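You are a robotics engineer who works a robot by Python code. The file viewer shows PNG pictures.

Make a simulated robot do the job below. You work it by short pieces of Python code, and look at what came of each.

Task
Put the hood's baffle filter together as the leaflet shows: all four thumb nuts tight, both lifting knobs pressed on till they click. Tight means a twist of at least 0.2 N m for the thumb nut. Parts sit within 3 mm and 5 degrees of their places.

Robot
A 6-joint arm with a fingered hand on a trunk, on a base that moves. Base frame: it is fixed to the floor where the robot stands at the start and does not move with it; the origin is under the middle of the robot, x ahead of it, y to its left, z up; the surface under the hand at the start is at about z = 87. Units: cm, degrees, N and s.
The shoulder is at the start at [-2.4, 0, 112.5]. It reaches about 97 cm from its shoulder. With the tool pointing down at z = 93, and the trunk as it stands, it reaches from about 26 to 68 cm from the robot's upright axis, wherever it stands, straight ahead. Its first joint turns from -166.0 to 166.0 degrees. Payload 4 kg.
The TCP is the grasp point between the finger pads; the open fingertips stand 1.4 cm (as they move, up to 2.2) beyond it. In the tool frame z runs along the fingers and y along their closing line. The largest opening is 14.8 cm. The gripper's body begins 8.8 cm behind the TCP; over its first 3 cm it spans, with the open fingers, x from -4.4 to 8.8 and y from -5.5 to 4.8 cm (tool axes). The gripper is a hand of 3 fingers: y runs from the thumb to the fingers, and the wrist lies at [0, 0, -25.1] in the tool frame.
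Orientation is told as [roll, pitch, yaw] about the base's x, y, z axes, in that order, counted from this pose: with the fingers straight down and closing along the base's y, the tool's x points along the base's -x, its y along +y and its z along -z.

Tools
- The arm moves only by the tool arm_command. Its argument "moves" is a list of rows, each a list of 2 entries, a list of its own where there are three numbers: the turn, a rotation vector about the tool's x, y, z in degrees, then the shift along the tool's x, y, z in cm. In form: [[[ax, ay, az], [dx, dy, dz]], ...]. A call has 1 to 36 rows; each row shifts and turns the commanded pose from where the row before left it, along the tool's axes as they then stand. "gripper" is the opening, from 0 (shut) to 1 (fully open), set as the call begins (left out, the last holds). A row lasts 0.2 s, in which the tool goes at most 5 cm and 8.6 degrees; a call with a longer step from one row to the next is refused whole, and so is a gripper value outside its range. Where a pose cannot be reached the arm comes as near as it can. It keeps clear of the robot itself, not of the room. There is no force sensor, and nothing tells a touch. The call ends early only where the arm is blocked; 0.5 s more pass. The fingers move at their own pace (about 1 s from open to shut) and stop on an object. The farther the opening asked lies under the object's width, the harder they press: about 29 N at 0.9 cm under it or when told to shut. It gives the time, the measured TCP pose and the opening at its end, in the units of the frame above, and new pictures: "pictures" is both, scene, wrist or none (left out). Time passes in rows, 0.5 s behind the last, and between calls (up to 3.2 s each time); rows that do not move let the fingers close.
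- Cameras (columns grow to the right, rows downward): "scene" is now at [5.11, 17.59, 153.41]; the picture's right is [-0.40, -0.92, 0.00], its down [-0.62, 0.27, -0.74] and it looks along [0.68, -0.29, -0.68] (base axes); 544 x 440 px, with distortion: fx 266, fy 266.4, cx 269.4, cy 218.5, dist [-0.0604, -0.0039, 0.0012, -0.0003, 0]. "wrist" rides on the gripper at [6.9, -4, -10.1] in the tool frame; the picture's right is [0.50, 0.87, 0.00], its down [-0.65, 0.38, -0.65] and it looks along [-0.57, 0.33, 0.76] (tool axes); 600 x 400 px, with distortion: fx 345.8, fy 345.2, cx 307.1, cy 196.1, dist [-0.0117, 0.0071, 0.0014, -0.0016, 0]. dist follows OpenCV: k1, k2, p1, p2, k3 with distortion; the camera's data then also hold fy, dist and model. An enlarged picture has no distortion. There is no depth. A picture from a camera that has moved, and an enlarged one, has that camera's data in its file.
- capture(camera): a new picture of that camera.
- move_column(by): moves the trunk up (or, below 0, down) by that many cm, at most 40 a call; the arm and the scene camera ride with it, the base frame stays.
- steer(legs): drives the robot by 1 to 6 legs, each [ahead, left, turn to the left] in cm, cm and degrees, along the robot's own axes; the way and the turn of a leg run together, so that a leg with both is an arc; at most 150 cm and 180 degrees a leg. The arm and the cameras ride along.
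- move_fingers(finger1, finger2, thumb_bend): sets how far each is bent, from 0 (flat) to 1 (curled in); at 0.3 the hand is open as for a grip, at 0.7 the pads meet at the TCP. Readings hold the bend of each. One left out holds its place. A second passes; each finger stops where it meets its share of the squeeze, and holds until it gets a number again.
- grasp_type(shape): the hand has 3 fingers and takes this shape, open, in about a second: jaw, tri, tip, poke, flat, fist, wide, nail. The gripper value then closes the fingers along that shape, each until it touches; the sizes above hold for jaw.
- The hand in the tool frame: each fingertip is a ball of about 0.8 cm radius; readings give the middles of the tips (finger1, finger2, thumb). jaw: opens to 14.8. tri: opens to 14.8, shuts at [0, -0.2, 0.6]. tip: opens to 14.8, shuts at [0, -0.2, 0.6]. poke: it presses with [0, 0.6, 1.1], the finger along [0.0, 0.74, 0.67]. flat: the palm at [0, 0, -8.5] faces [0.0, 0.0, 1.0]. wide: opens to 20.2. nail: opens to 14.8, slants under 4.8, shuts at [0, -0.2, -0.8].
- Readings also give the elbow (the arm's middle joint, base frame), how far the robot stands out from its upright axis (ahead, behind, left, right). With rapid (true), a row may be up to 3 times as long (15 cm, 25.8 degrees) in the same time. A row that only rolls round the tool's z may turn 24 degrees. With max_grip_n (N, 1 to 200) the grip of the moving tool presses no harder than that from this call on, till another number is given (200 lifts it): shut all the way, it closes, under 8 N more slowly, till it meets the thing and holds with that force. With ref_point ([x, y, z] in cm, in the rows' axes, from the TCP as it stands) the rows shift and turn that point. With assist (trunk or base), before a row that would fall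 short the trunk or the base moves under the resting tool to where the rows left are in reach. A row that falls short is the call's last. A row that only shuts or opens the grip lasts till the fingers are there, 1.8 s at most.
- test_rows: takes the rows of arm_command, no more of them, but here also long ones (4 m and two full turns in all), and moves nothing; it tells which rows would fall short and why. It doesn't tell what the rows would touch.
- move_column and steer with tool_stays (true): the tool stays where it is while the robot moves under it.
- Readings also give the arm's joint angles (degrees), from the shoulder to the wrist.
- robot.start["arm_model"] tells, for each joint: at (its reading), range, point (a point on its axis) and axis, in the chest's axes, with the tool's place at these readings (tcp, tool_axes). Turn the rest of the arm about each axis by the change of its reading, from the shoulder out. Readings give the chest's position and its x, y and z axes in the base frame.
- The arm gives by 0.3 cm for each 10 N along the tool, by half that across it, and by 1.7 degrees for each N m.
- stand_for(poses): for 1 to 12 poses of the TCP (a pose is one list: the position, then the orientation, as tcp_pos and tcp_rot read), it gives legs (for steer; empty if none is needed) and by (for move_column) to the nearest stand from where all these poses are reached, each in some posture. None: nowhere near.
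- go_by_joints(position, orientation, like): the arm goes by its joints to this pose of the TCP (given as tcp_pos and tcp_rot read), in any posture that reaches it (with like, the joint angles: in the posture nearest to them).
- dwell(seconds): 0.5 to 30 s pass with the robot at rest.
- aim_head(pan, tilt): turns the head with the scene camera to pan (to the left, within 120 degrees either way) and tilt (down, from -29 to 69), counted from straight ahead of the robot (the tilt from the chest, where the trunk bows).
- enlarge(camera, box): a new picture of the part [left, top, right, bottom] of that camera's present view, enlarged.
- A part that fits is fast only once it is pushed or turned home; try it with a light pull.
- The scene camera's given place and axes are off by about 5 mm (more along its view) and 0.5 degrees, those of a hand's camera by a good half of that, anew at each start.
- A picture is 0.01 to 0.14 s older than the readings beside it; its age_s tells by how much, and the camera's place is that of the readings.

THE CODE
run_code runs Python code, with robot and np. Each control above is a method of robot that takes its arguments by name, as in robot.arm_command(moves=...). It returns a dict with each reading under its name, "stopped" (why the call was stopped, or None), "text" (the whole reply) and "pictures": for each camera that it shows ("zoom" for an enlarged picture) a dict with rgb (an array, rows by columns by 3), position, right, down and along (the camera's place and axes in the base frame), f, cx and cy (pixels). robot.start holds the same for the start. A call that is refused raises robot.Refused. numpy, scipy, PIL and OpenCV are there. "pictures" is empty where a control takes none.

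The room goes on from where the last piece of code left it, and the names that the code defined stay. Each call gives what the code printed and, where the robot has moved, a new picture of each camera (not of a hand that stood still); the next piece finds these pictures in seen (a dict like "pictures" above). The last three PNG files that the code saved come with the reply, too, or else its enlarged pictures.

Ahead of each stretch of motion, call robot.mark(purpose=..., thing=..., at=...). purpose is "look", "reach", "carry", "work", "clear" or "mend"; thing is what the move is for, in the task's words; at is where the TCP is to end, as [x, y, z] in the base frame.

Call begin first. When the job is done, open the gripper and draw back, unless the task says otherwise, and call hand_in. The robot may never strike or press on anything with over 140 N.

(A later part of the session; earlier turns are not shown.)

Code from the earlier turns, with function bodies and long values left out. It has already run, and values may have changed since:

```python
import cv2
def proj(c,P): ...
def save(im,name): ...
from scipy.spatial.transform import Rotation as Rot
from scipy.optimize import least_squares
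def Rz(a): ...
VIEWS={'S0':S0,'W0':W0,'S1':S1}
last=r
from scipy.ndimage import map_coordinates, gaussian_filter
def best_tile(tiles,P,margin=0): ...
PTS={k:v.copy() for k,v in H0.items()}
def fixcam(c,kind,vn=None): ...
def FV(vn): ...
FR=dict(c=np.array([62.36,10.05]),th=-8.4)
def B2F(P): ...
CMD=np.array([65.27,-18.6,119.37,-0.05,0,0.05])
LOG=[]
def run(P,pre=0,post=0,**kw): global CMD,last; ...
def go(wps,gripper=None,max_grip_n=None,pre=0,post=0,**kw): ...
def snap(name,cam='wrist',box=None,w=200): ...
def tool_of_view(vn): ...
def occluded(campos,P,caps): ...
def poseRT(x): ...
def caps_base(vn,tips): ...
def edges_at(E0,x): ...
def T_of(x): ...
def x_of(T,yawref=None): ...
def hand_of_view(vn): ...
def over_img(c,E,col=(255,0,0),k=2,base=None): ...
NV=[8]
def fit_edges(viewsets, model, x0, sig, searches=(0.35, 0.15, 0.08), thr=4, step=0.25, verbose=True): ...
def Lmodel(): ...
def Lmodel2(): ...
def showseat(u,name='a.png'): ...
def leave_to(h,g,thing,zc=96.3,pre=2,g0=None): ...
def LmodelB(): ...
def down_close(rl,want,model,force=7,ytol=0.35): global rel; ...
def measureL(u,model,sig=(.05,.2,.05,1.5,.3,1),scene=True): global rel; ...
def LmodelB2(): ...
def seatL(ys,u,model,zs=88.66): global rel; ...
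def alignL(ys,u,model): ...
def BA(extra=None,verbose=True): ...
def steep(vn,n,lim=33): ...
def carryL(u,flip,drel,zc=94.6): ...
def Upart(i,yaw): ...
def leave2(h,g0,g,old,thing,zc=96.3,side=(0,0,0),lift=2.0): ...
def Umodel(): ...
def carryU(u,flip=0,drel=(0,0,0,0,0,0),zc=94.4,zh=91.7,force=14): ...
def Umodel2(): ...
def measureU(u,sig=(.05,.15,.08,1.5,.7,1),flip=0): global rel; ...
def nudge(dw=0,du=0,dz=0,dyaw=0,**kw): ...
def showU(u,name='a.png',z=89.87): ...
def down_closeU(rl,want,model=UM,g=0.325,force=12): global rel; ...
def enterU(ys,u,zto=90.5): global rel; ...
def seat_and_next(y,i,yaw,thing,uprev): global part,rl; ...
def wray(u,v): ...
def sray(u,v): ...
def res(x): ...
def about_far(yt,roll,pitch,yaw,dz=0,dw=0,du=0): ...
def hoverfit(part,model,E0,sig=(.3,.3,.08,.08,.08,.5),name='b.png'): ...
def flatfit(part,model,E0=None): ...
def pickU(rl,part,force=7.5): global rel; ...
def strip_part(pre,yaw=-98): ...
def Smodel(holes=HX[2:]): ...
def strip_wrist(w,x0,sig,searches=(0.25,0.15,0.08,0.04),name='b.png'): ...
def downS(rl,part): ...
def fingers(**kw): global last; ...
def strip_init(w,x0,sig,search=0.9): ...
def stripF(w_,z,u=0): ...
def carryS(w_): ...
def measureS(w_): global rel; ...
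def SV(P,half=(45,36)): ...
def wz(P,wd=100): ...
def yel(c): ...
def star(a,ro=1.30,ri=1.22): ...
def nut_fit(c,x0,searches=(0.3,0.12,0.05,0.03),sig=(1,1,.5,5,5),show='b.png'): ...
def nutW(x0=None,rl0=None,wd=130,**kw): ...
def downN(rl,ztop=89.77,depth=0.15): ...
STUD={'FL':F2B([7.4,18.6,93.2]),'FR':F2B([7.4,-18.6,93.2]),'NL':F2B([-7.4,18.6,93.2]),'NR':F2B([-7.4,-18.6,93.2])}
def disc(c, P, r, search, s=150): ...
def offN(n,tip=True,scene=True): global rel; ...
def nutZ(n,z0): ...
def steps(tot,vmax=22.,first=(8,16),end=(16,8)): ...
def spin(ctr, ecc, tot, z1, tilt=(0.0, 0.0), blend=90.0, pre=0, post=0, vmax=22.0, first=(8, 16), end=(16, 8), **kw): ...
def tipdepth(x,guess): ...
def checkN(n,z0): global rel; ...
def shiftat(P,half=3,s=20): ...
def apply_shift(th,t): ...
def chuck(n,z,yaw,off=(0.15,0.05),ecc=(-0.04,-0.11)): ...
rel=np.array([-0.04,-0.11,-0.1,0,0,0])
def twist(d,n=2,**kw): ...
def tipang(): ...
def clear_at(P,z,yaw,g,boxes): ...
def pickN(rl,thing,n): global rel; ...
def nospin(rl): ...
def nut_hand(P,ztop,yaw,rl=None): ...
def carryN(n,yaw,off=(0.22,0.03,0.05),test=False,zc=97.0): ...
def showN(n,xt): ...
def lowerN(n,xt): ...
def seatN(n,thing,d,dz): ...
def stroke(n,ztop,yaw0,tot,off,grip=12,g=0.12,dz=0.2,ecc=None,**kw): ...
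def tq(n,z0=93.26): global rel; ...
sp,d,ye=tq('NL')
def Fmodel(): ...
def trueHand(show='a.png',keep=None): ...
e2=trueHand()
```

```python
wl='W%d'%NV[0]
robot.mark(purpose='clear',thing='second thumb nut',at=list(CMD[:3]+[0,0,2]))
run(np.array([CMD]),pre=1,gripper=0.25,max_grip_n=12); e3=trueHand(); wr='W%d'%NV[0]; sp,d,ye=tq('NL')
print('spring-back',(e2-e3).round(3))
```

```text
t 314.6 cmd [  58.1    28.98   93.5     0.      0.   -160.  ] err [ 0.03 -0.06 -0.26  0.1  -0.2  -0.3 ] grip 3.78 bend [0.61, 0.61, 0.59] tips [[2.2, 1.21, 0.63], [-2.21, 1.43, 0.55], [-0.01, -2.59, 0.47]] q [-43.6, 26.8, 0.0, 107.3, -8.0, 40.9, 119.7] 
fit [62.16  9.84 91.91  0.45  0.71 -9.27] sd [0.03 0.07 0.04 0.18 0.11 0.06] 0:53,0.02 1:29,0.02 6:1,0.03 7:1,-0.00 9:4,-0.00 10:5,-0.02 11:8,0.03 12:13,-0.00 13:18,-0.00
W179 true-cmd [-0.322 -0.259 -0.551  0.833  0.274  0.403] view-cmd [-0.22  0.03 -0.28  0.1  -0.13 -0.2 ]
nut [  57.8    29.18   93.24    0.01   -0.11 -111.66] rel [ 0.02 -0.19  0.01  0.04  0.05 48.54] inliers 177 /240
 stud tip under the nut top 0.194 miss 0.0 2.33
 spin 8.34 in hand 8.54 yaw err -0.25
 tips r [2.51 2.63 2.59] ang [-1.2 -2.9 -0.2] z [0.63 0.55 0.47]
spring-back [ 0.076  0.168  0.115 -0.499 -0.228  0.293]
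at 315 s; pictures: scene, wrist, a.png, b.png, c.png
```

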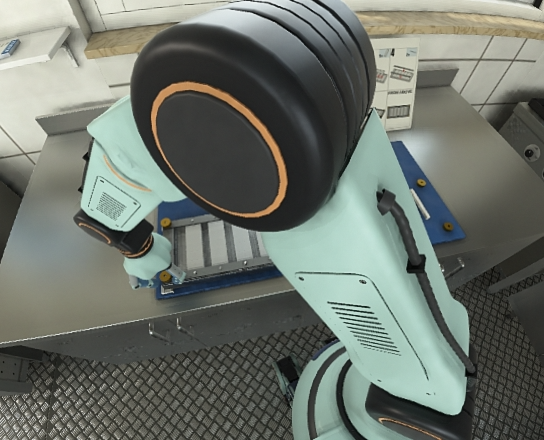

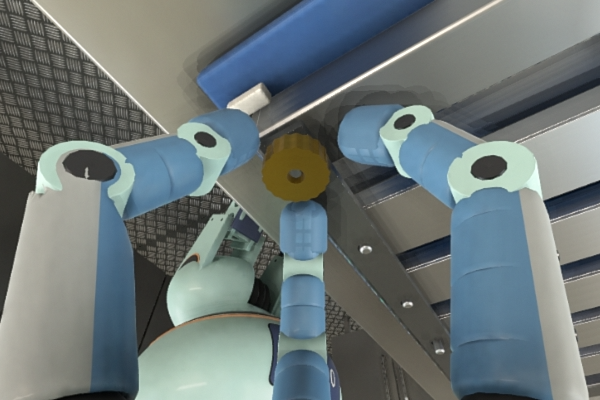

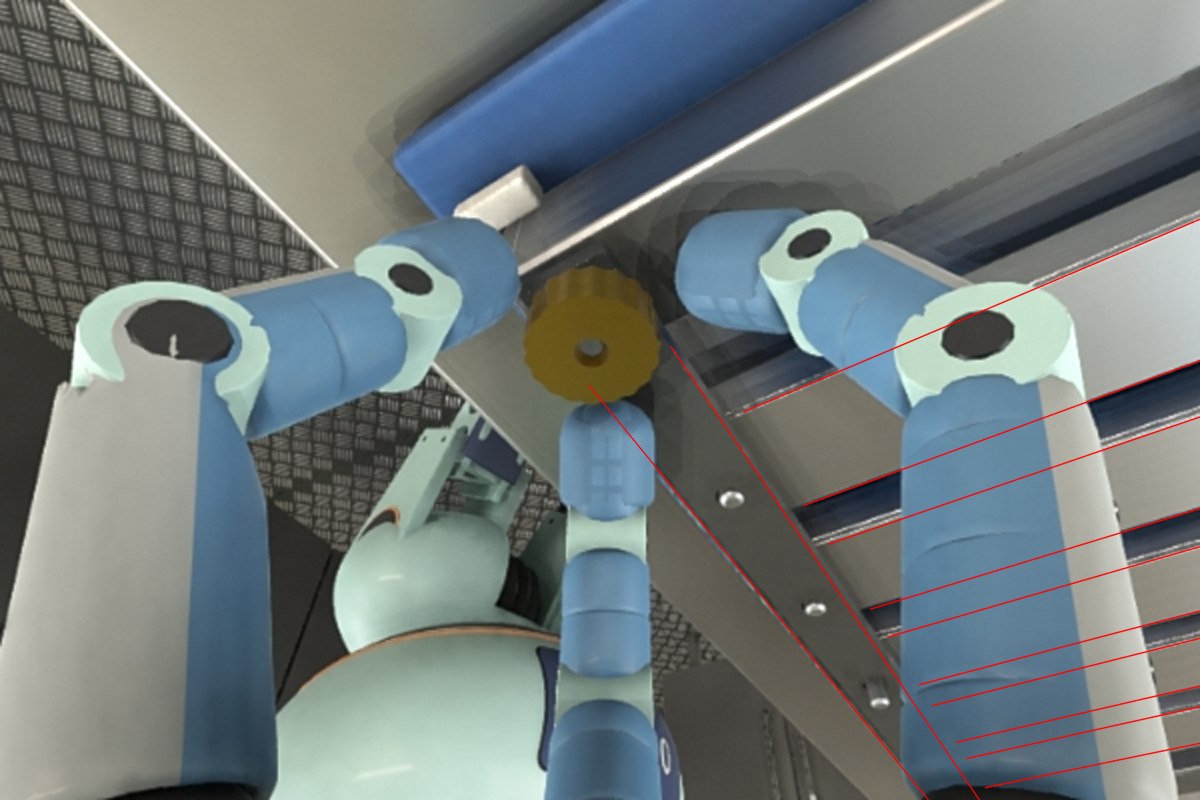

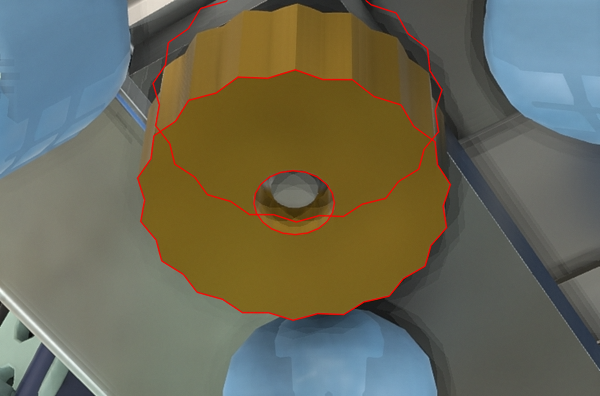

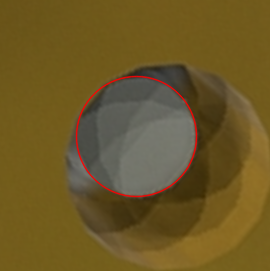

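```python
def relpose(wa,wb,tipsa,tipsb,show=True):
    A=FV(wa);B=FV(wb); capa=[(a,b,r+0.3) for a,b,r in caps_base(wa,tipsa)]+[(a,b,r+0.3) for a,b,r in caps_base(wa,tipsb)]
    pa,Ra=tool_of_view(wa); pb,Rb=tool_of_view(wb); X=[];Dv=[];K=[];UV=[]
    for ca,cb in zip(A,B):
        ga=cv2.cvtColor(ca['rgb'],cv2.COLOR_RGB2GRAY).astype(np.float32); gb=cv2.cvtColor(cb['rgb'],cv2.COLOR_RGB2GRAY).astype(np.float32)
        nz=lambda g:np.clip(128+40*(gaussian_filter(g,1.2)-gaussian_filter(g,12))/(3+gaussian_filter(np.abs(g-gaussian_filter(g,12)),25)),0,255).astype(np.uint8)
        ga,gb=nz(ga),nz(gb); f=cv2.goodFeaturesToTrack(ga,60,0.08,20,blockSize=9)
        if f is None: continue
        g,st,_=cv2.calcOpticalFlowPyrLK(ga,gb,f,None,winSize=(31,31),maxLevel=3); h,s2,_=cv2.calcOpticalFlowPyrLK(gb,ga,g,None,winSize=(31,31),maxLevel=3)
        ok=(st[:,0]==1)&(s2[:,0]==1)&(np.linalg.norm(h-f,axis=2)[:,0]<0.3)
        for u,v in zip(f[ok,0],g[ok,0]):
            dr=lambda c,u:(lambda d:d/np.linalg.norm(d))(c['along']+c['right']*(u[0]-c['cx'])/c['f']+c['down']*(u[1]-c['cy'])/c['f'])
            da,db=dr(ca,u),dr(cb,v); p=ca['position']
            if da[2]>-0.15: continue
            P=p+da*(91.6-p[2])/da[2]; q=B2F(P); kind=0
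            if not(abs(q[0])<9 and abs(q[1])<19.8):
                P=p+da*(88.3-p[2])/da[2]; q=B2F(P); kind=1
                if q[0]<-17.5: P=p+da*(0-p[2])/da[2]; kind=2
                if kind==2 and (np.hypot(P[0]-24.5,P[1]+3.9)<45 or B2F(P)[0]>-15): continue
                if kind==1 and not(-11.5<q[0]<28 and -63<q[1]<22): continue
            if occluded(p,P[None],capa)[0]: continue
            X.append(Ra.T@(P-pa)); Dv.append(Rb.T@db); K.append(kind); UV.append(P)
    X=np.array(X);Dv=np.array(Dv);K=np.array(K); cb=Rb.T@(B[0]['position']-pb)
    def res(x):
        R=Rot.from_rotvec(x[3:],degrees=True).as_matrix(); d=(X-x[:3])@R-cb; d/=np.linalg.norm(d,axis=1)[:,None]; return (np.cross(d,Dv)*1383).ravel()
    s=least_squares(res,np.zeros(6),loss='cauchy',f_scale=2.0); s=least_squares(res,s.x,loss='cauchy',f_scale=0.6)
    e=np.linalg.norm(s.fun.reshape(-1,3),axis=1); sd=np.sqrt(np.diag(np.linalg.inv(s.jac.T@s.jac)))*0.5
    print('b rel a (base axes): shift',(Ra@s.x[:3]).round(3),'turn',(Ra@s.x[3:]).round(3),'sd',sd.round(3),'n',[(int((K==k).sum()),int(((K==k)&(e<1.2)).sum())) for k in range(3)])
    return Ra@s.x[:3],Ra@s.x[3:]
tl=LOG[-2][1]['fingertips']; tr=LOG[-1][1]['fingertips']
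relpose(wl,wr,tl,tr); relpose('W177',wl,tl,tl)
```

```text
b rel a (base axes): shift [-0.014 -0.094  0.117] turn [-0.002 -0.138 -0.063] sd [0.004 0.003 0.007 0.014 0.009 0.013] n [(12, 6), (12, 6), (42, 34)]
b rel a (base axes): shift [0.    0.    0.001] turn [0. 0. 0.] sd [0.001 0.001 0.002 0.006 0.003 0.005] n [(32, 32), (23, 23), (69, 69)]
at 315 s; pictures: none, as the robot has not moved
```

```python
def ring(c,P,r,rng,sel=None,s=0.002,mode='abs'):
    g=gaussian_filter(c['rgb'].astype(float),(0.8,0.8,0)); ang=np.radians(np.arange(0,360,3.)); C=np.array(P,float)
    for it in range(4):
        rad=r+np.arange(-rng,rng,s); pts=[]
        for a in ang:
            if sel is not None and not sel(C,a): continue
            uv=proj(c,C+rad[:,None]*[np.cos(a),np.sin(a),0]); p=np.array([map_coordinates(g[...,k],[uv[:,1],uv[:,0]],order=1) for k in range(3)])
            d=np.linalg.norm(np.gradient(p,axis=1),axis=0); j=d.argmax()
            if j<2 or j>len(d)-3: continue
            lo=j;hi=j
            while lo>0 and d[lo-1]>0.5*d[j]: lo-=1
            while hi<len(d)-1 and d[hi+1]>0.5*d[j]: hi+=1
            re=np.average(rad[lo:hi+1],weights=d[lo:hi+1]-0.5*d[j]); pts.append(C[:2]+re*np.array([np.cos(a),np.sin(a)]))
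        pts=np.array(pts); f=least_squares(lambda q:np.hypot(*(pts-q).T)-r,C[:2],loss='cauchy',f_scale=0.003); C[:2]=f.x; rng=max(0.02,rng*0.6)
    return C,np.median(f.fun),(np.abs(f.fun)<0.006).mean()
def depth2(vn,n,P0=None):
    c=FV(vn)[0]; hv=hand_of_view(vn); x0=np.r_[(STUD[n] if P0 is None else P0)[:2],93.25,0,0,0]
    x,q=nut_fit(c,x0,show=None); p=c['position']; R,t=poseRT(x)
    H,e1,i1=ring(c,t,0.332,0.04); Q,s_,v=disc(c,t-[0,0,0.19],0.2,0.1,s=300)
    away=(t-p)[:2]/np.linalg.norm((t-p)[:2])
    Tp,e2,i2=ring(c,Q,0.198,0.03,sel=lambda C,a:np.cos(a)*away[0]+np.sin(a)*away[1]>-0.3)
    d=Tp-p; A=np.c_[d,R[:,2]]; sol=np.linalg.lstsq(A,H-p,rcond=None)[0]
    print(vn,'depth',sol[1].round(4),'inl',q,'hole-outline',(H-t)[:2].round(3),'res',round(e1,4),round(e2,4),round(i1,2),round(i2,2),'spin',round((x[5]+10)%20-10,2),'yaw',hv[5].round(0)%360); return sol[1]
for k in range(118,NV[0]+1):
    vn='W%d'%k
    if vn in VIEWS and len(VIEWS[vn])==1:
        p,_=tool_of_view(vn)
        for n in ('FL','NL'):
            if np.linalg.norm(p[:2]-STUD[n][:2])<1.2 and (p[2]<93.45 or 94.3<p[2]<94.6):
                try: depth2(vn,n,p-[0,0,0] if p[2]<94 else None)
                except Exception as ex: print(vn,'x')
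```

```text
W125 depth 0.237 inl 174 hole-outline [-0.001  0.   ] res 0.0011 -0.0004 0.93 0.97 spin 2.73 yaw 140.0
W127 depth 0.2366 inl 174 hole-outline [-0.001 -0.   ] res 0.0014 -0.0006 0.95 0.99 spin 2.74 yaw 140.0
W129 depth 0.1867 inl 2 hole-outline [-0.003 -0.017] res 0.0007 0.0028 0.57 0.64 spin 7.96 yaw 140.0
W133 depth 0.1913 inl 240 hole-outline [-0.002  0.001] res 0.0012 -0.0002 0.97 1.0 spin 9.32 yaw 140.0
W140 depth 0.1912 inl 220 hole-outline [-0.001  0.001] res 0.0014 -0.0002 0.92 1.0 spin 9.38 yaw 188.0
W142 depth 0.1795 inl 154 hole-outline [-0.002 -0.001] res 0.0008 0.0001 0.93 1.0 spin 9.5 yaw 188.0
W144 depth 0.1806 inl 166 hole-outline [-0.003 -0.   ] res 0.0011 0.0002 0.93 0.99 spin 8.91 yaw 176.0
W146 depth 0.1804 inl 157 hole-outline [-0.003 -0.001] res 0.0014 0.0002 0.9 1.0 spin 7.68 yaw 164.0
W148 depth 0.191 inl 240 hole-outline [-0.002 -0.   ] res 0.0017 -0.0 0.96 1.0 spin 8.38 yaw 164.0
W165 depth 0.1758 inl 148 hole-outline [-0.002 -0.   ] res 0.0019 -0.0023 0.92 0.55 spin 1.95 yaw 152.0
W167 depth 0.325 inl 139 hole-outline [-0.001  0.001] res 0.0027 -0.0022 0.85 0.87 spin -8.42 yaw 152.0
W169 depth 0.2321 inl 172 hole-outline [-0.001 -0.   ] res 0.0028 -0.0002 0.84 0.94 spin 4.94 yaw 152.0
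W171 depth 0.2302 inl 238 hole-outline [0.    0.002] res 0.0023 -0.0002 0.92 0.99 spin 4.29 yaw 42.0
W172 depth 0.2019 inl 178 hole-outline [ 0.002 -0.002] res 0.0009 0.0002 0.92 1.0 spin -4.48 yaw 292.0
W173 depth 0.1915 inl 129 hole-outline [ 0.002 -0.003] res 0.0014 0.0 0.96 0.99 spin 5.09 yaw 262.0
W174 depth 0.1853 inl 128 hole-outline [-0.    -0.002] res 0.0023 -0.0002 0.85 0.96 spin -2.18 yaw 232.0
W175 depth 0.1842 inl 128 hole-outline [-0.001 -0.004] res 0.0022 -0.0001 0.88 0.99 spin 7.6 yaw 216.0
W176 depth 0.183 inl 124 hole-outline [-0.002 -0.003] res 0.003 0.0 0.88 1.0 spin 7.84 yaw 200.0
W180 depth 0.1934 inl 177 hole-outline [-0. -0.] res 0.0033 -0.0001 0.88 1.0 spin 8.35 yaw 200.0
at 315 s; pictures: none, as the robot has not moved
```

```python
robot.mark(purpose='work',thing='second thumb nut',at=list(STUD['NL']+[0,0,0.25]))
EP=np.array([-0.33,-0.74])
ctrc=CMD[:2]+(Rz(CMD[5])@np.r_[rel[:2],0])[:2]; print(ctrc-STUD['NL'][:2])
h=np.r_[ctrc-(Rz(-135)@np.r_[EP,0])[:2],93.54,0,0,-135]
go([h],vmax=0.5,v0=0.4,v1=0.3,wmax=8,pre=1,gripper=0.33,max_grip_n=22)
rel=np.r_[EP,0,0,0,0]; sp,d,ye=tq('NL')
```

```text
[0.26  0.053]
t 316.5 cmd [  58.31   28.39   93.54    0.      0.   -135.  ] err [ 0.04 -0.06 -0.27  0.   -0.2  -0.2 ] grip 4.83 bend [0.57, 0.57, 0.57] tips [[2.72, 1.57, 0.56], [-2.83, 1.65, 0.62], [-0.01, -3.18, 0.59]] q [-42.9, 26.4, 0.0, 107.8, -8.1, 40.7, 94.0] 
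nut [  57.79   29.16   93.26    0.02   -0.14 -151.72] rel [ -0.31  -0.83  -0.07  -0.05  -0.14 -16.55] inliers 178 /240
 stud tip under the nut top 0.189 miss 0.001 2.49
 spin 8.28 in hand 3.45 yaw err -0.19
 tips r [3.14 3.28 3.18] ang [-0.  -0.2 -0.2] z [0.56 0.62 0.59]
at 317 s; pictures: scene, wrist, b.png, c.png
```

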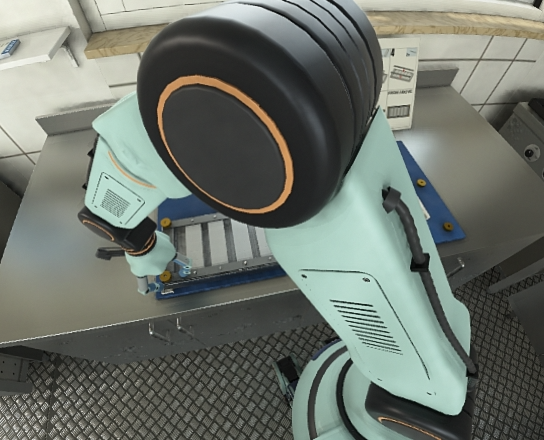

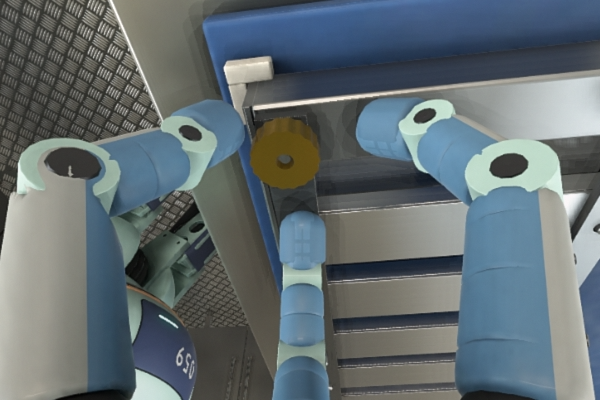

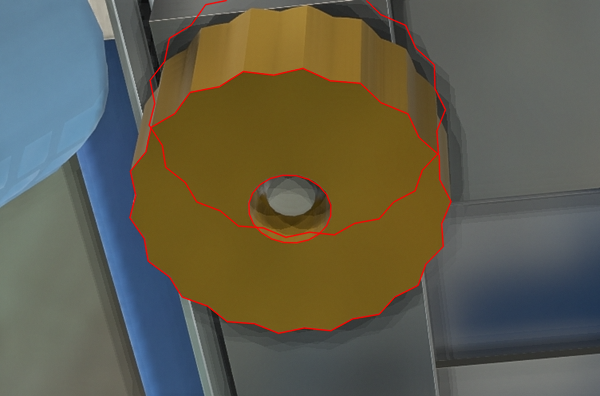

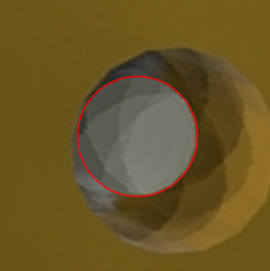

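```python
def ref():
    NV[0]+=1; w='W%d'%NV[0]; snap(w,w=150); return w,last['fingertips']
r0=ref()
fingers(finger1=0.70,thumb_bend=0.645); r1=ref(); relpose(r0[0],r1[0],r0[1],r1[1]); sp,d,ye=tq('NL')
```

```text
t 317.8 cmd [  58.31   28.39   93.54    0.      0.   -135.  ] err [-0.42  0.28 -0.19 -0.1  -0.1   0.  ] grip 1.84 bend [0.63, 0.57, 0.64] tips [[1.52, 1.04, 0.9], [-2.83, 1.65, 0.62], [-0.02, -1.9, 0.63]] q [-43.2, 26.4, 0.0, 107.8, -7.8, 40.6, 94.1] 
b rel a (base axes): shift [-0.267  0.332 -0.015] turn [0.129 0.124 0.05 ] sd [0.011 0.014 0.009 0.008 0.006 0.009] n [(25, 2), (0, 0), (77, 70)]
nut [ 57.9   29.86  93.87  -3.12 -13.14 -43.25] rel [ -0.83  -0.74   0.58  -3.13 -13.2   91.81] inliers 66 /240
 stud tip under the nut top 0.337 miss 0.056 0.35
 spin -3.25 in hand -8.19 yaw err -0.03
 tips r [1.84 3.28 1.9 ] ang [ 4.4 -0.2 -0.6] z [0.9  0.62 0.63]
at 318 s; pictures: scene, wrist, b.png, c.png
```

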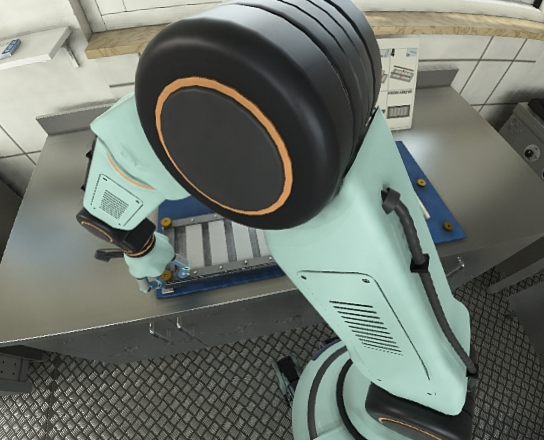

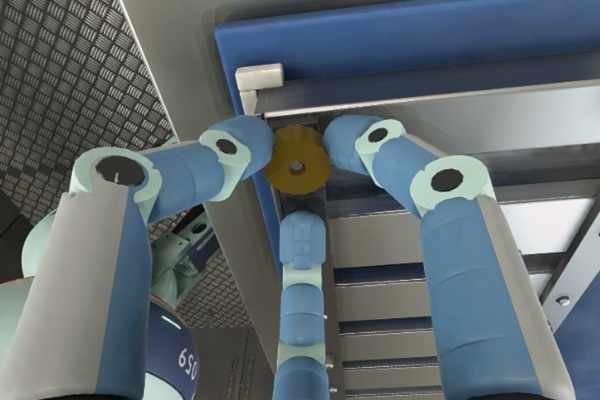

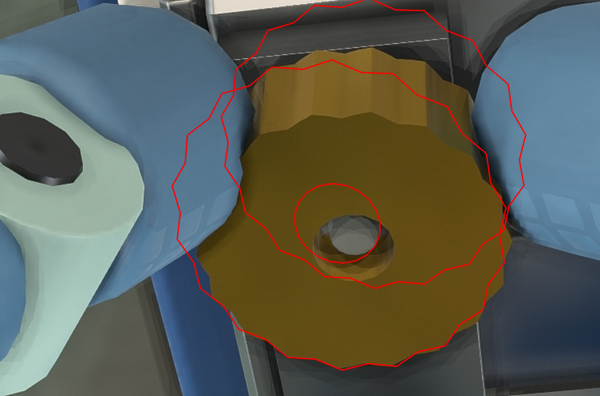

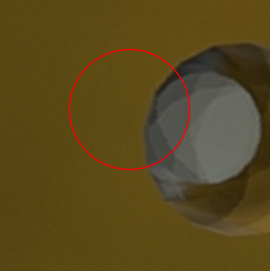

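```python
rel=np.array([-0.3,-0.35,-0.05,0,0,0]); sp,d,ye=tq('NL'); depth2('W%d'%NV[0],'NL')
def matcheck():
    for nm,P in [('FL',np.r_[STUD['FL'][:2],93.26]),('NL',np.r_[STUD['NL'][:2],93.26]),('N3',PTS['N3']),('N4',PTS['N4'])]:
        T=SV(P); c=best_tile(T,P); Q,s_,v=disc(c,P,0.333,0.4); print(' ',nm,(Q-P).round(2),round(s_,1))
matcheck()
```

```text
nut [  57.81   29.16   93.24    0.     -0.09 -111.69] rel [-0.28 -0.31 -0.06  0.06 -0.12 23.37] inliers 171 /240
 stud tip under the nut top 0.181 miss 0.001 2.59
 spin 8.31 in hand 3.37 yaw err -0.03
 tips r [1.84 3.28 1.9 ] ang [ 4.4 -0.2 -0.6] z [0.9  0.62 0.63]
W185 depth 0.1843 inl 171 hole-outline [-0.    -0.002] res 0.0026 0.0001 0.92 0.97 spin 8.31 yaw 225.0
  FL [-0.01 -0.02  0.  ] 2.4
  NL [-0.01 -0.01  0.  ] 2.3
  N3 [0.   0.03 0.  ] 2.6
  N4 [0.   0.01 0.  ] 2.0
at 318 s; pictures: b.png, c.png
```

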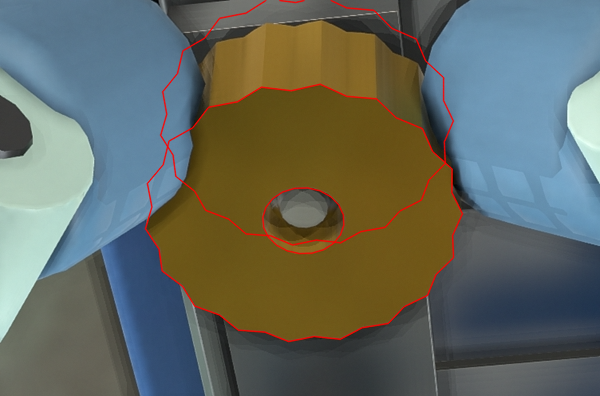

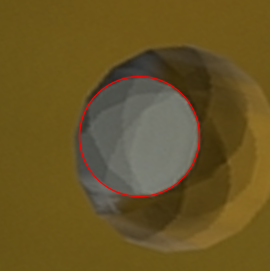

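```python
fingers(finger1=0.78); r1=ref(); relpose(r0[0],r1[0],r0[1],r1[1]); sp,d,ye=tq('NL')
```

```text
t 318.7 cmd [  58.31   28.39   93.54    0.      0.   -135.  ] err [-0.31  0.11 -0.25  0.   -0.1   0.1 ] grip 1.84 bend [0.64, 0.57, 0.63] tips [[1.46, 0.98, 0.84], [-2.83, 1.65, 0.62], [0.04, -2.08, 0.59]] q [-43.2, 26.4, 0.0, 107.8, -7.9, 40.6, 94.1] 
b rel a (base axes): shift [-0.248  0.351 -0.042] turn [ 0.059 -0.004  0.123] sd [0.007 0.012 0.007 0.008 0.006 0.009] n [(23, 9), (0, 0), (80, 71)]
nut [  57.76   29.11   93.28    0.02   -0.07 -151.97] rel [ -0.25  -0.42  -0.02   0.07  -0.11 -16.98] inliers 175 /240
 stud tip under the nut top 0.181 miss 0.001 2.62
 spin 8.03 in hand 3.02 yaw err 0.06
 tips r [1.76 3.28 2.08] ang [ 3.9 -0.2  1.1] z [0.84 0.62 0.59]
at 319 s; pictures: scene, wrist, b.png, c.png
```

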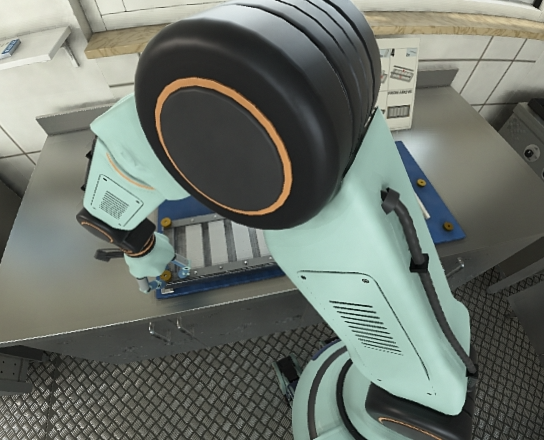

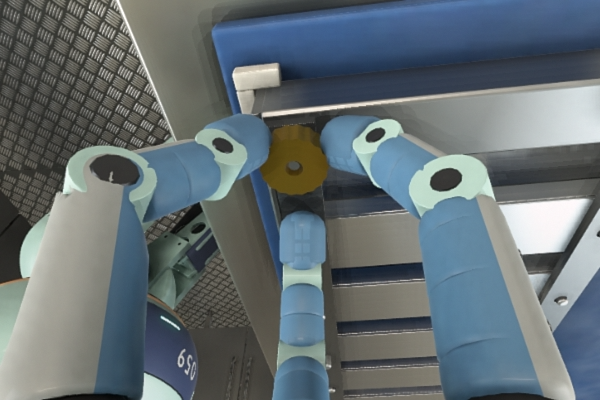

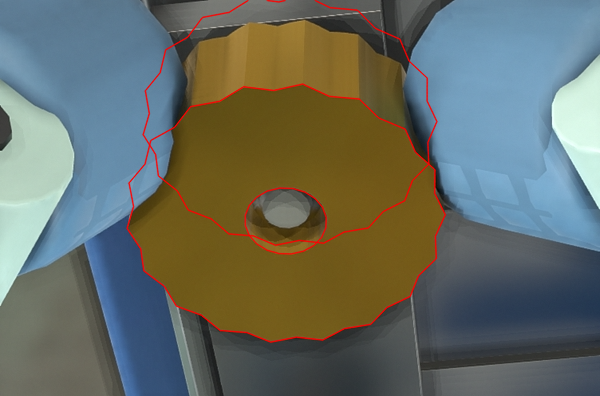

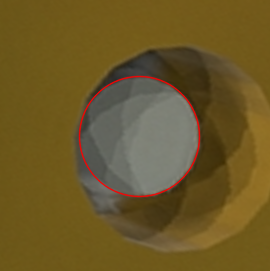

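```python
EP=np.array([-0.31,-0.83]); ctrc=CMD[:2]+(Rz(CMD[5])@np.r_[EP,0])[:2]
def crank(d,n=3,slide=0.0):
    global ctrc
    P=[CMD.copy()]
    for k in range(1,n+1):
        yaw=CMD[5]+d*k/n; P.append(np.r_[ctrc-(Rz(yaw)@np.r_[EP+[slide*k/n,0],0])[:2],CMD[2],0,0,yaw])
    run(np.array(P))
crank(-12); sp,d,ye=tq('NL'); r2=ref()
```

```text
t 319.8 cmd [  58.13   28.33   93.54    0.      0.   -147.  ] err [-0.42  0.2  -0.33 -0.3   0.3   0.3 ] grip 1.85 bend [0.63, 0.57, 0.64] tips [[1.68, 0.74, 0.89], [-2.83, 1.65, 0.62], [0.04, -2.08, 0.59]] q [-43.2, 26.0, 0.0, 108.5, -7.7, 39.9, 105.6] 
nut [ 57.81  29.22  93.13  -0.11  -0.15 -53.87] rel [-0.4  -0.39 -0.05 -0.48 -0.39 92.81] inliers 163 /240
 stud tip under the nut top 0.178 miss 0.001 2.39
 spin 6.13 in hand -7.19 yaw err 0.31
 tips r [1.84 3.28 2.08] ang [-6.2 -0.2  1.1] z [0.89 0.62 0.59]
at 320 s; pictures: scene, wrist, b.png, c.png
```

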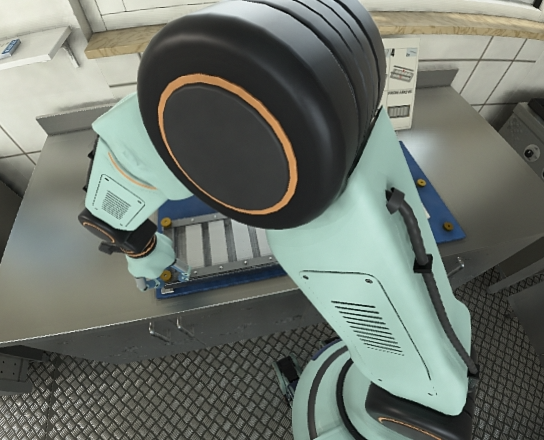

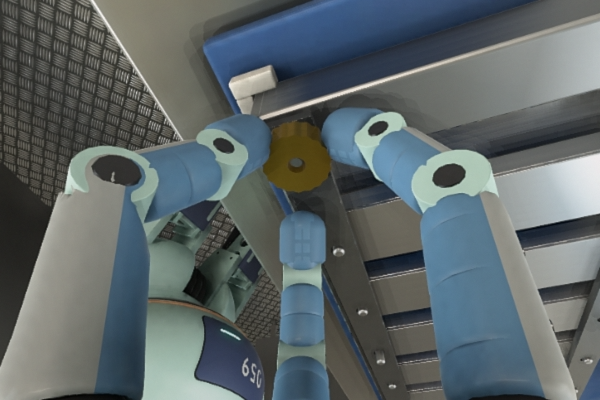

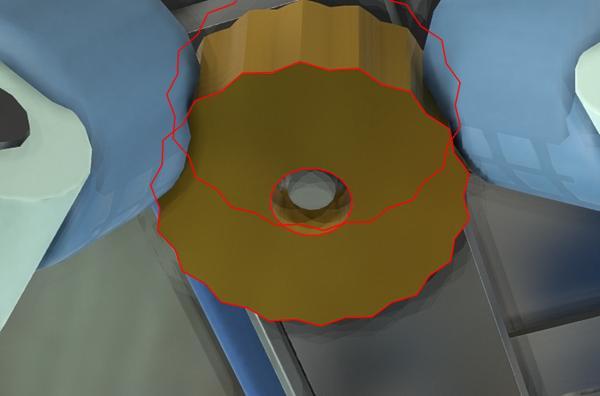

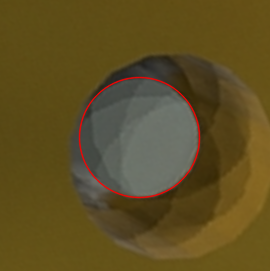

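```python
crank(-12); sp,d,ye=tq('NL'); r3=ref()
```

```text
t 321.0 cmd [  57.95   28.31   93.54    0.      0.   -159.  ] err [-0.18  0.41 -0.18 -0.1   0.3   0.1 ] grip 1.65 bend [0.64, 0.57, 0.64] tips [[1.65, 0.7, 0.89], [-2.83, 1.65, 0.62], [-0.04, -1.94, 0.6]] q [-43.4, 26.1, 0.0, 108.4, -8.0, 39.9, 118.2] 
nut [ 57.83  29.22  93.25  -0.02  -0.07 -76.24] rel [-0.16 -0.3  -0.02 -0.36 -0.4  82.68] inliers 175 /240
 stud tip under the nut top 0.18 miss 0.001 2.33
 spin 3.76 in hand 2.68 yaw err 0.09
 tips r [1.79 3.28 1.94] ang [-7.  -0.2 -1.2] z [0.89 0.62 0.6 ]
at 321 s; pictures: scene, wrist, b.png, c.png
```

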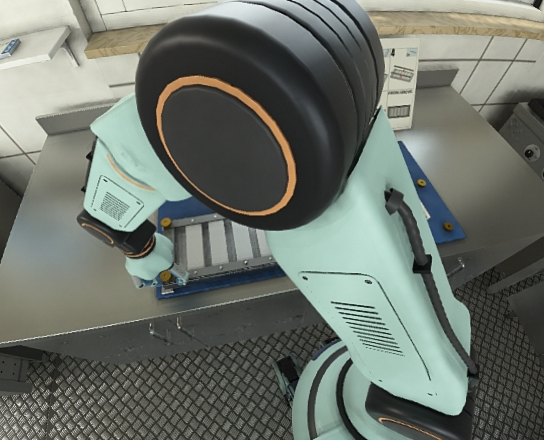

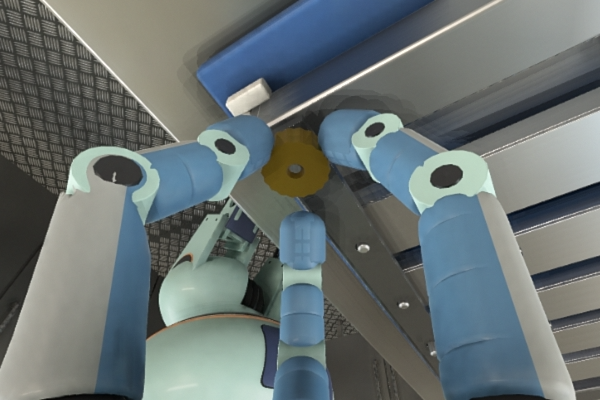

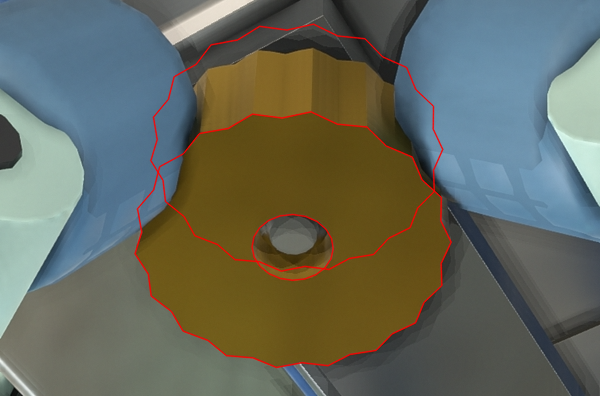

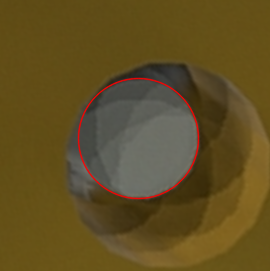

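```python
relpose(wr,r3[0],tr,r3[1]); print('commanded +1.0'); depth2('W%d'%(int(r3[0][1:])-1),'NL'); matcheck()
relpose(r0[0],r2[0],r0[1],r2[1]); print('commanded -12')
```

```text
b rel a (base axes): shift [-0.127 -0.17   0.027] turn [ 0.42  -0.309  1.324] sd [0.004 0.003 0.006 0.017 0.011 0.015] n [(24, 12), (13, 6), (29, 25)]
commanded +1.0
W194 depth 0.1835 inl 176 hole-outline [-0.002 -0.003] res 0.0025 -0.0002 0.85 0.99 spin 3.76 yaw 201.0
  FL [-0.01 -0.01  0.  ] 2.4
  NL [-0.01 -0.01  0.  ] 2.4
  N3 [0.   0.03 0.  ] 2.7
  N4 [0.   0.01 0.  ] 2.1
b rel a (base axes): shift [-0.522 -0.064 -0.636] turn [-5.136 -1.182 -5.683] sd [0.048 0.018 0.076 0.213 0.161 0.277] n [(4, 0), (0, 0), (14, 3)]
commanded -12
at 321 s; pictures: 3299_zoom.png, 3300_zoom.png, 3301_zoom.png
```

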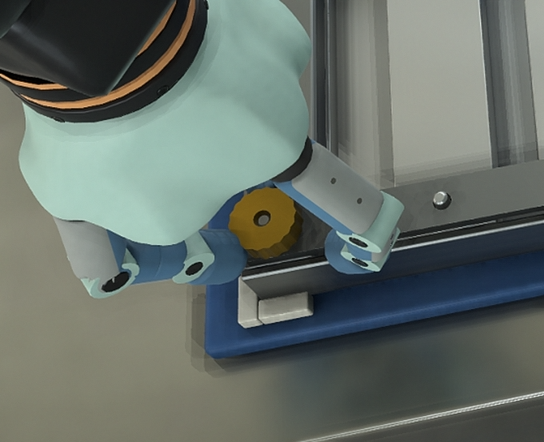

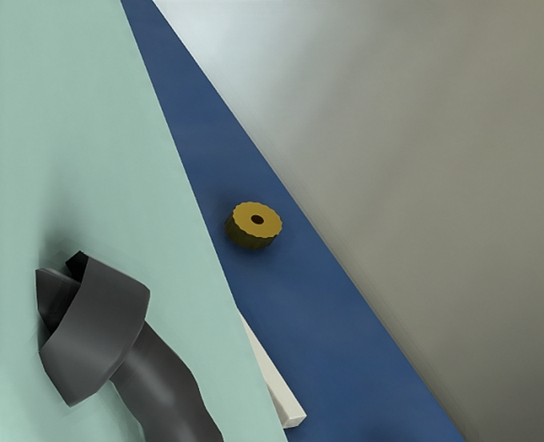

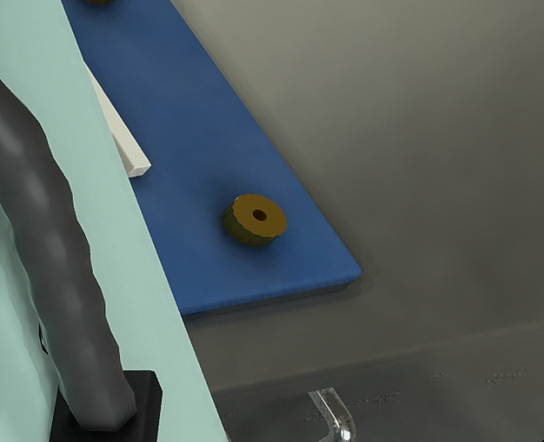

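```python
NC=ctrc.copy(); print(NC-STUD['NL'][:2])
EP=np.array([-0.42,-1.12]); ctrc=STUD['NL'][:2]+[0.25,0.03]
P=spin(ctrc,EP,-42-CMD[5],93.56,vmax=20,first=(8,),end=(10,))
run(P,pre=1,gripper=0.38,max_grip_n=200,rapid=True)
fingers(finger1=0.635,finger2=0.58,thumb_bend=0.56)
rel=np.r_[EP,-0.05,0,0,0]; sp,d,ye=tq('NL'); r0=ref()
```

```text
[0.182 0.102]
t 324.1 cmd [ 59.07  29.68  93.56  -0.     0.   -42.  ] err [-0.15  0.   -0.3   0.2   0.   -0.1 ] grip 5.71 bend [0.55, 0.54, 0.55] tips [[3.25, 1.82, 0.57], [-3.16, 1.86, 0.52], [0.04, -3.57, 0.65]] q [-43.5, 27.9, 0.0, 105.0, -7.9, 41.7, 1.3] 
t 325.0 cmd [ 59.07  29.68  93.56  -0.     0.   -42.  ] err [-0.11  0.01 -0.31  0.    0.   -0.3 ] grip 3.29 bend [0.63, 0.57, 0.55] tips [[1.84, 1.07, 0.61], [-2.81, 1.64, 0.59], [0.03, -3.42, 0.66]] q [-43.5, 28.0, 0.0, 104.9, -7.9, 41.8, 1.5] 
nut [ 57.64  29.23  93.24   0.1   -0.03 -55.78] rel [ -0.47  -1.24  -0.01   0.    -0.06 -13.52] inliers 238 /240
 stud tip under the nut top 0.189 miss 0.001 4.77
 spin 4.22 in hand 6.48 yaw err -0.28
 tips r [2.13 3.25 3.42] ang [ 0.2 -0.3  0.5] z [0.61 0.59 0.66]
at 325 s; pictures: scene, wrist, b.png, c.png
```

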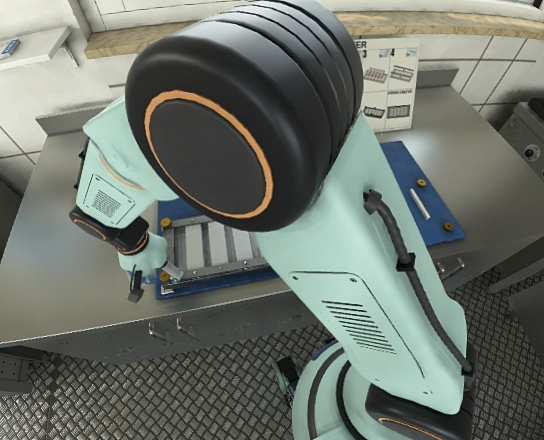

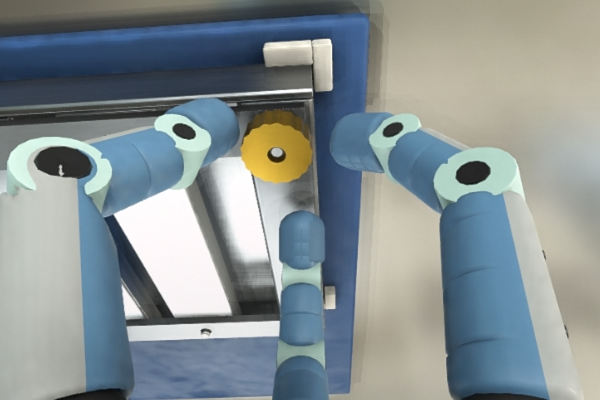

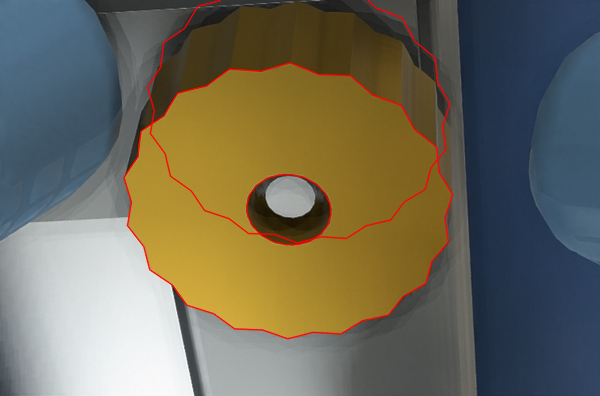

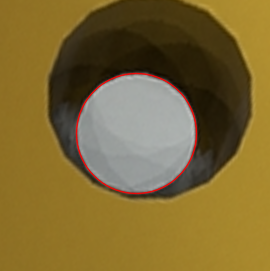

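```python
fingers(finger1=0.645,thumb_bend=0.619); rel=np.array([-0.45,-0.85,0,0,0,0]); sp,d,ye=tq('NL'); r1=ref(); relpose(r0[0],r1[0],r0[1],r1[1])
fingers(finger1=0.76); sp,d,ye=tq('NL'); r1=ref(); relpose(r0[0],r1[0],r0[1],r1[1])
```

```text
t 326.3 cmd [ 59.07  29.68  93.56  -0.     0.   -42.  ] err [-0.44 -0.23 -0.36 -0.5   0.   -0.2 ] grip 2.24 bend [0.64, 0.57, 0.6] tips [[1.66, 1.01, 0.62], [-2.81, 1.64, 0.59], [0.05, -2.44, 0.49]] q [-43.5, 27.9, 0.0, 105.3, -7.9, 41.9, 1.5] 
nut [57.83 29.18 93.25 -0.04 -0.16  4.27] rel [-0.5  -0.7   0.06  0.19 -0.39 46.5 ] inliers 212 /240
 stud tip under the nut top 0.179 miss 0.002 4.55
 spin 4.27 in hand 6.5 yaw err -0.22
 tips r [1.94 3.25 2.44] ang [ 1.3 -0.3  1.2] z [0.62 0.59 0.49]
b rel a (base axes): shift [-0.098 -0.113 -0.027] turn [-2.013  1.806 -1.163] sd [0.009 0.022 0.02  0.149 0.092 0.074] n [(5, 5), (3, 1), (0, 0)]
t 327.5 cmd [ 59.07  29.68  93.56  -0.     0.   -42.  ] err [-0.15  0.17 -0.25  0.2   0.    0.  ] grip 2.01 bend [0.73, 0.57, 0.6] tips [[0.16, 0.59, 0.08], [-2.81, 1.64, 0.59], [0.03, -2.93, 0.69]] q [-43.6, 27.9, 0.0, 104.8, -7.8, 41.9, 1.4] 
nut [ 57.69  29.22  93.26  -0.09   0.03 103.83] rel [ -0.41  -1.22  -0.11  -0.12   0.1  146.  ] inliers 168 /240
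 stud tip under the nut top 0.178 miss 0.002 4.97
 spin 3.83 in hand 6.0 yaw err -0.08
 tips r [0.61 3.25 2.93] ang [44.8 -0.3  0.6] z [0.08 0.59 0.69]
b rel a (base axes): shift [-0.064  0.007  0.087] turn [ 0.304 -0.139  0.182] sd [0.004 0.003 0.009 0.038 0.036 0.015] n [(37, 24), (36, 4), (0, 0)]
at 328 s; pictures: scene, wrist, b.png, c.png
```

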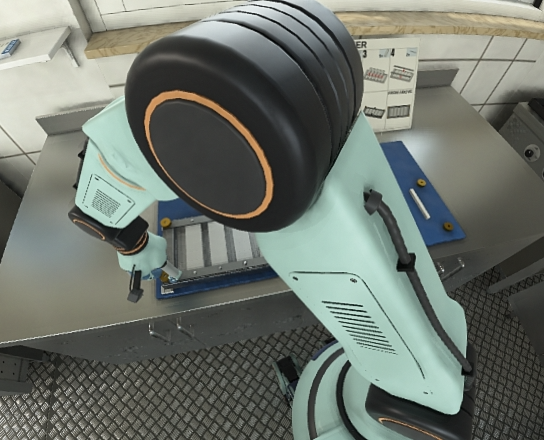

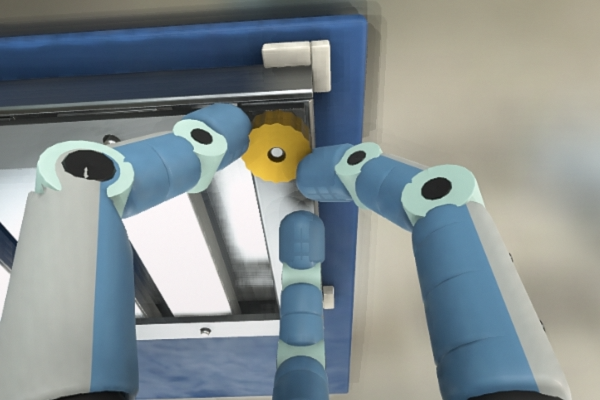

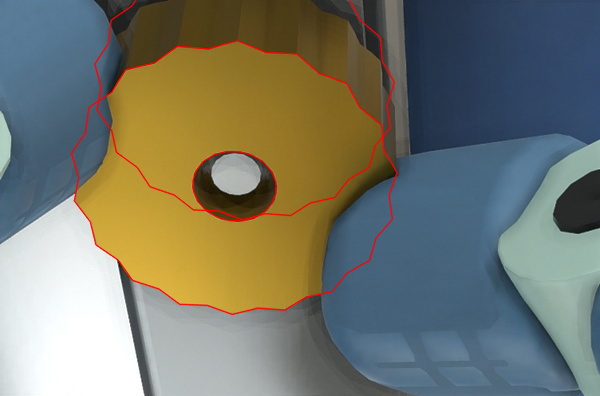

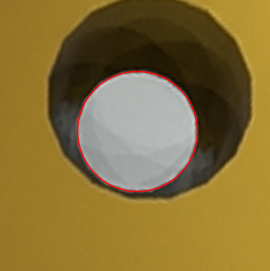

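```python
ctrc=STUD['NL'][:2]+[0.25,0.03]
run(np.array([CMD]),pre=1,gripper=0.33)
EP=np.array([-0.03,-0.05]); h=np.r_[ctrc-(Rz(-80)@np.r_[EP,0])[:2],93.50,0,0,-80]
go([h],vmax=0.5,v0=0.4,v1=0.3,wmax=8)
rel=np.r_[-0.05,-0.12,0,0,0,0]; sp,d,ye=tq('NL')
assert np.abs(rel[:2]-[-0.05,-0.12]).max()<0.22
run(np.array([CMD]),pre=1,gripper=0.105,max_grip_n=200); sp,d,ye=tq('NL')
```

```text
t 328.8 cmd [ 59.07  29.68  93.56  -0.     0.   -42.  ] err [-0.12 -0.07 -0.34  0.    0.   -0.4 ] grip 4.77 bend [0.57, 0.57, 0.57] tips [[2.8, 1.54, 0.56], [-2.88, 1.67, 0.55], [0.07, -3.19, 0.58]] q [-43.5, 28.0, 0.0, 104.9, -7.9, 41.8, 1.5] 
t 330.1 cmd [ 58.06  29.1   93.5    0.     0.   -80.  ] err [-0.01 -0.06 -0.19  0.1  -0.1  -0.2 ] grip 4.8 bend [0.57, 0.57, 0.57] tips [[2.8, 1.54, 0.56], [-2.78, 1.55, 0.62], [0.07, -3.19, 0.58]] q [-43.9, 26.8, 0.0, 107.4, -8.3, 40.6, 40.2] 
nut [ 57.58  29.2   93.24  -0.08   0.1  -56.17] rel [-0.11 -0.07  0.04 -0.21  0.05 24.01] inliers 235 /240
 stud tip under the nut top 0.188 miss 0.001 3.52
 spin 3.83 in hand 4.01 yaw err -0.19
 tips r [3.2  3.18 3.19] ang [-1.2  0.9  1.3] z [0.56 0.62 0.58]
t 332.1 cmd [ 58.06  29.1   93.5    0.     0.   -80.  ] err [-0.17 -0.06 -0.28 -0.1  -0.1  -0.1 ] grip 2.32 bend [0.66, 0.66, 0.64] tips [[1.42, 0.91, 0.43], [-1.41, 0.87, 0.42], [0.02, -1.75, 0.44]] q [-43.9, 26.9, 0.0, 107.4, -8.2, 40.6, 39.9] 
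nut [ 57.66  29.26  93.26  -0.15  -0.16 -36.11] rel [-0.09 -0.09  0.12 -0.04 -0.1  43.89] inliers 150 /240
 stud tip under the nut top 0.178 miss 0.0 3.62
 spin 3.89 in hand 3.89 yaw err -0.05
 tips r [1.69 1.66 1.75] ang [ 2.7 -1.7  0.7] z [0.43 0.42 0.44]
at 332 s; pictures: scene, wrist, b.png, c.png
```

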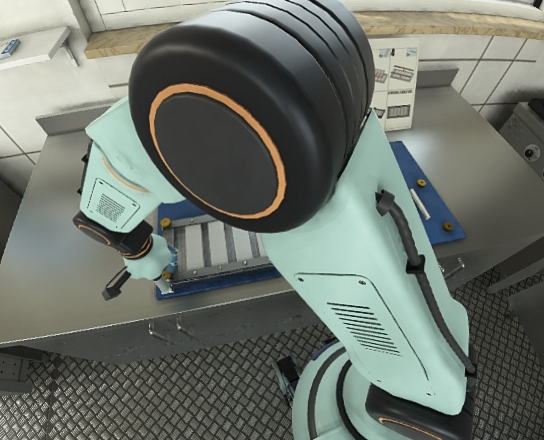

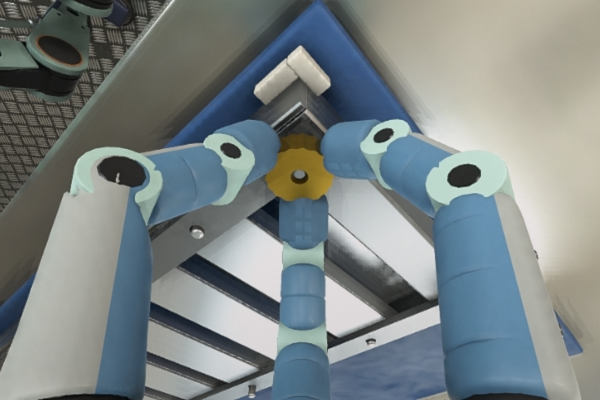

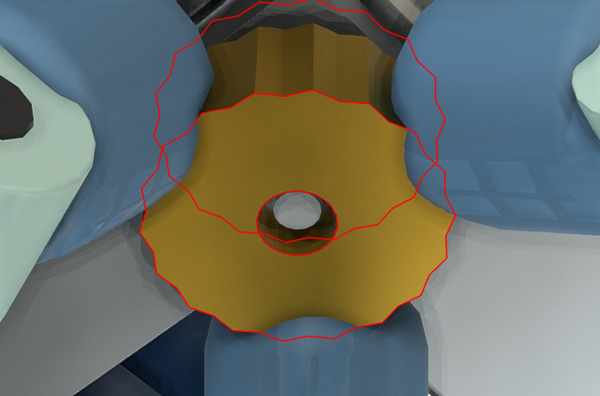

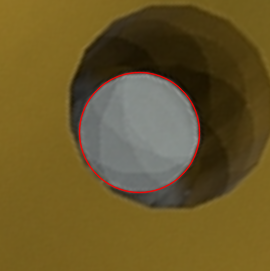

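```python
def crank2(d,slide,n=3):
    global EP
    crank(d,n,slide); EP=EP+[slide,0]
crank2(-10,0.15); sp,d,ye=tq('NL')
```

```text
t 333.2 cmd [ 58.06  29.24  93.5    0.     0.   -90.  ] err [-0.17 -0.27 -0.34 -0.2  -0.2   0.3 ] grip 2.33 bend [0.66, 0.66, 0.64] tips [[1.54, 0.7, 0.42], [-1.31, 0.98, 0.35], [0.02, -1.75, 0.44]] q [-43.8, 27.0, 0.0, 107.1, -8.2, 40.9, 49.6] 
nut [ 57.66  29.22  93.25   0.11  -0.08 -97.06] rel [-0.15 -0.11  0.12  0.19  0.1  -7.33] inliers 132 /240
 stud tip under the nut top 0.18 miss 0.0 3.32
 spin 2.94 in hand -7.33 yaw err 0.29
 tips r [1.69 1.64 1.75] ang [-5.6 -6.8  0.7] z [0.42 0.35 0.44]
at 333 s; pictures: scene, wrist, b.png, c.png
```

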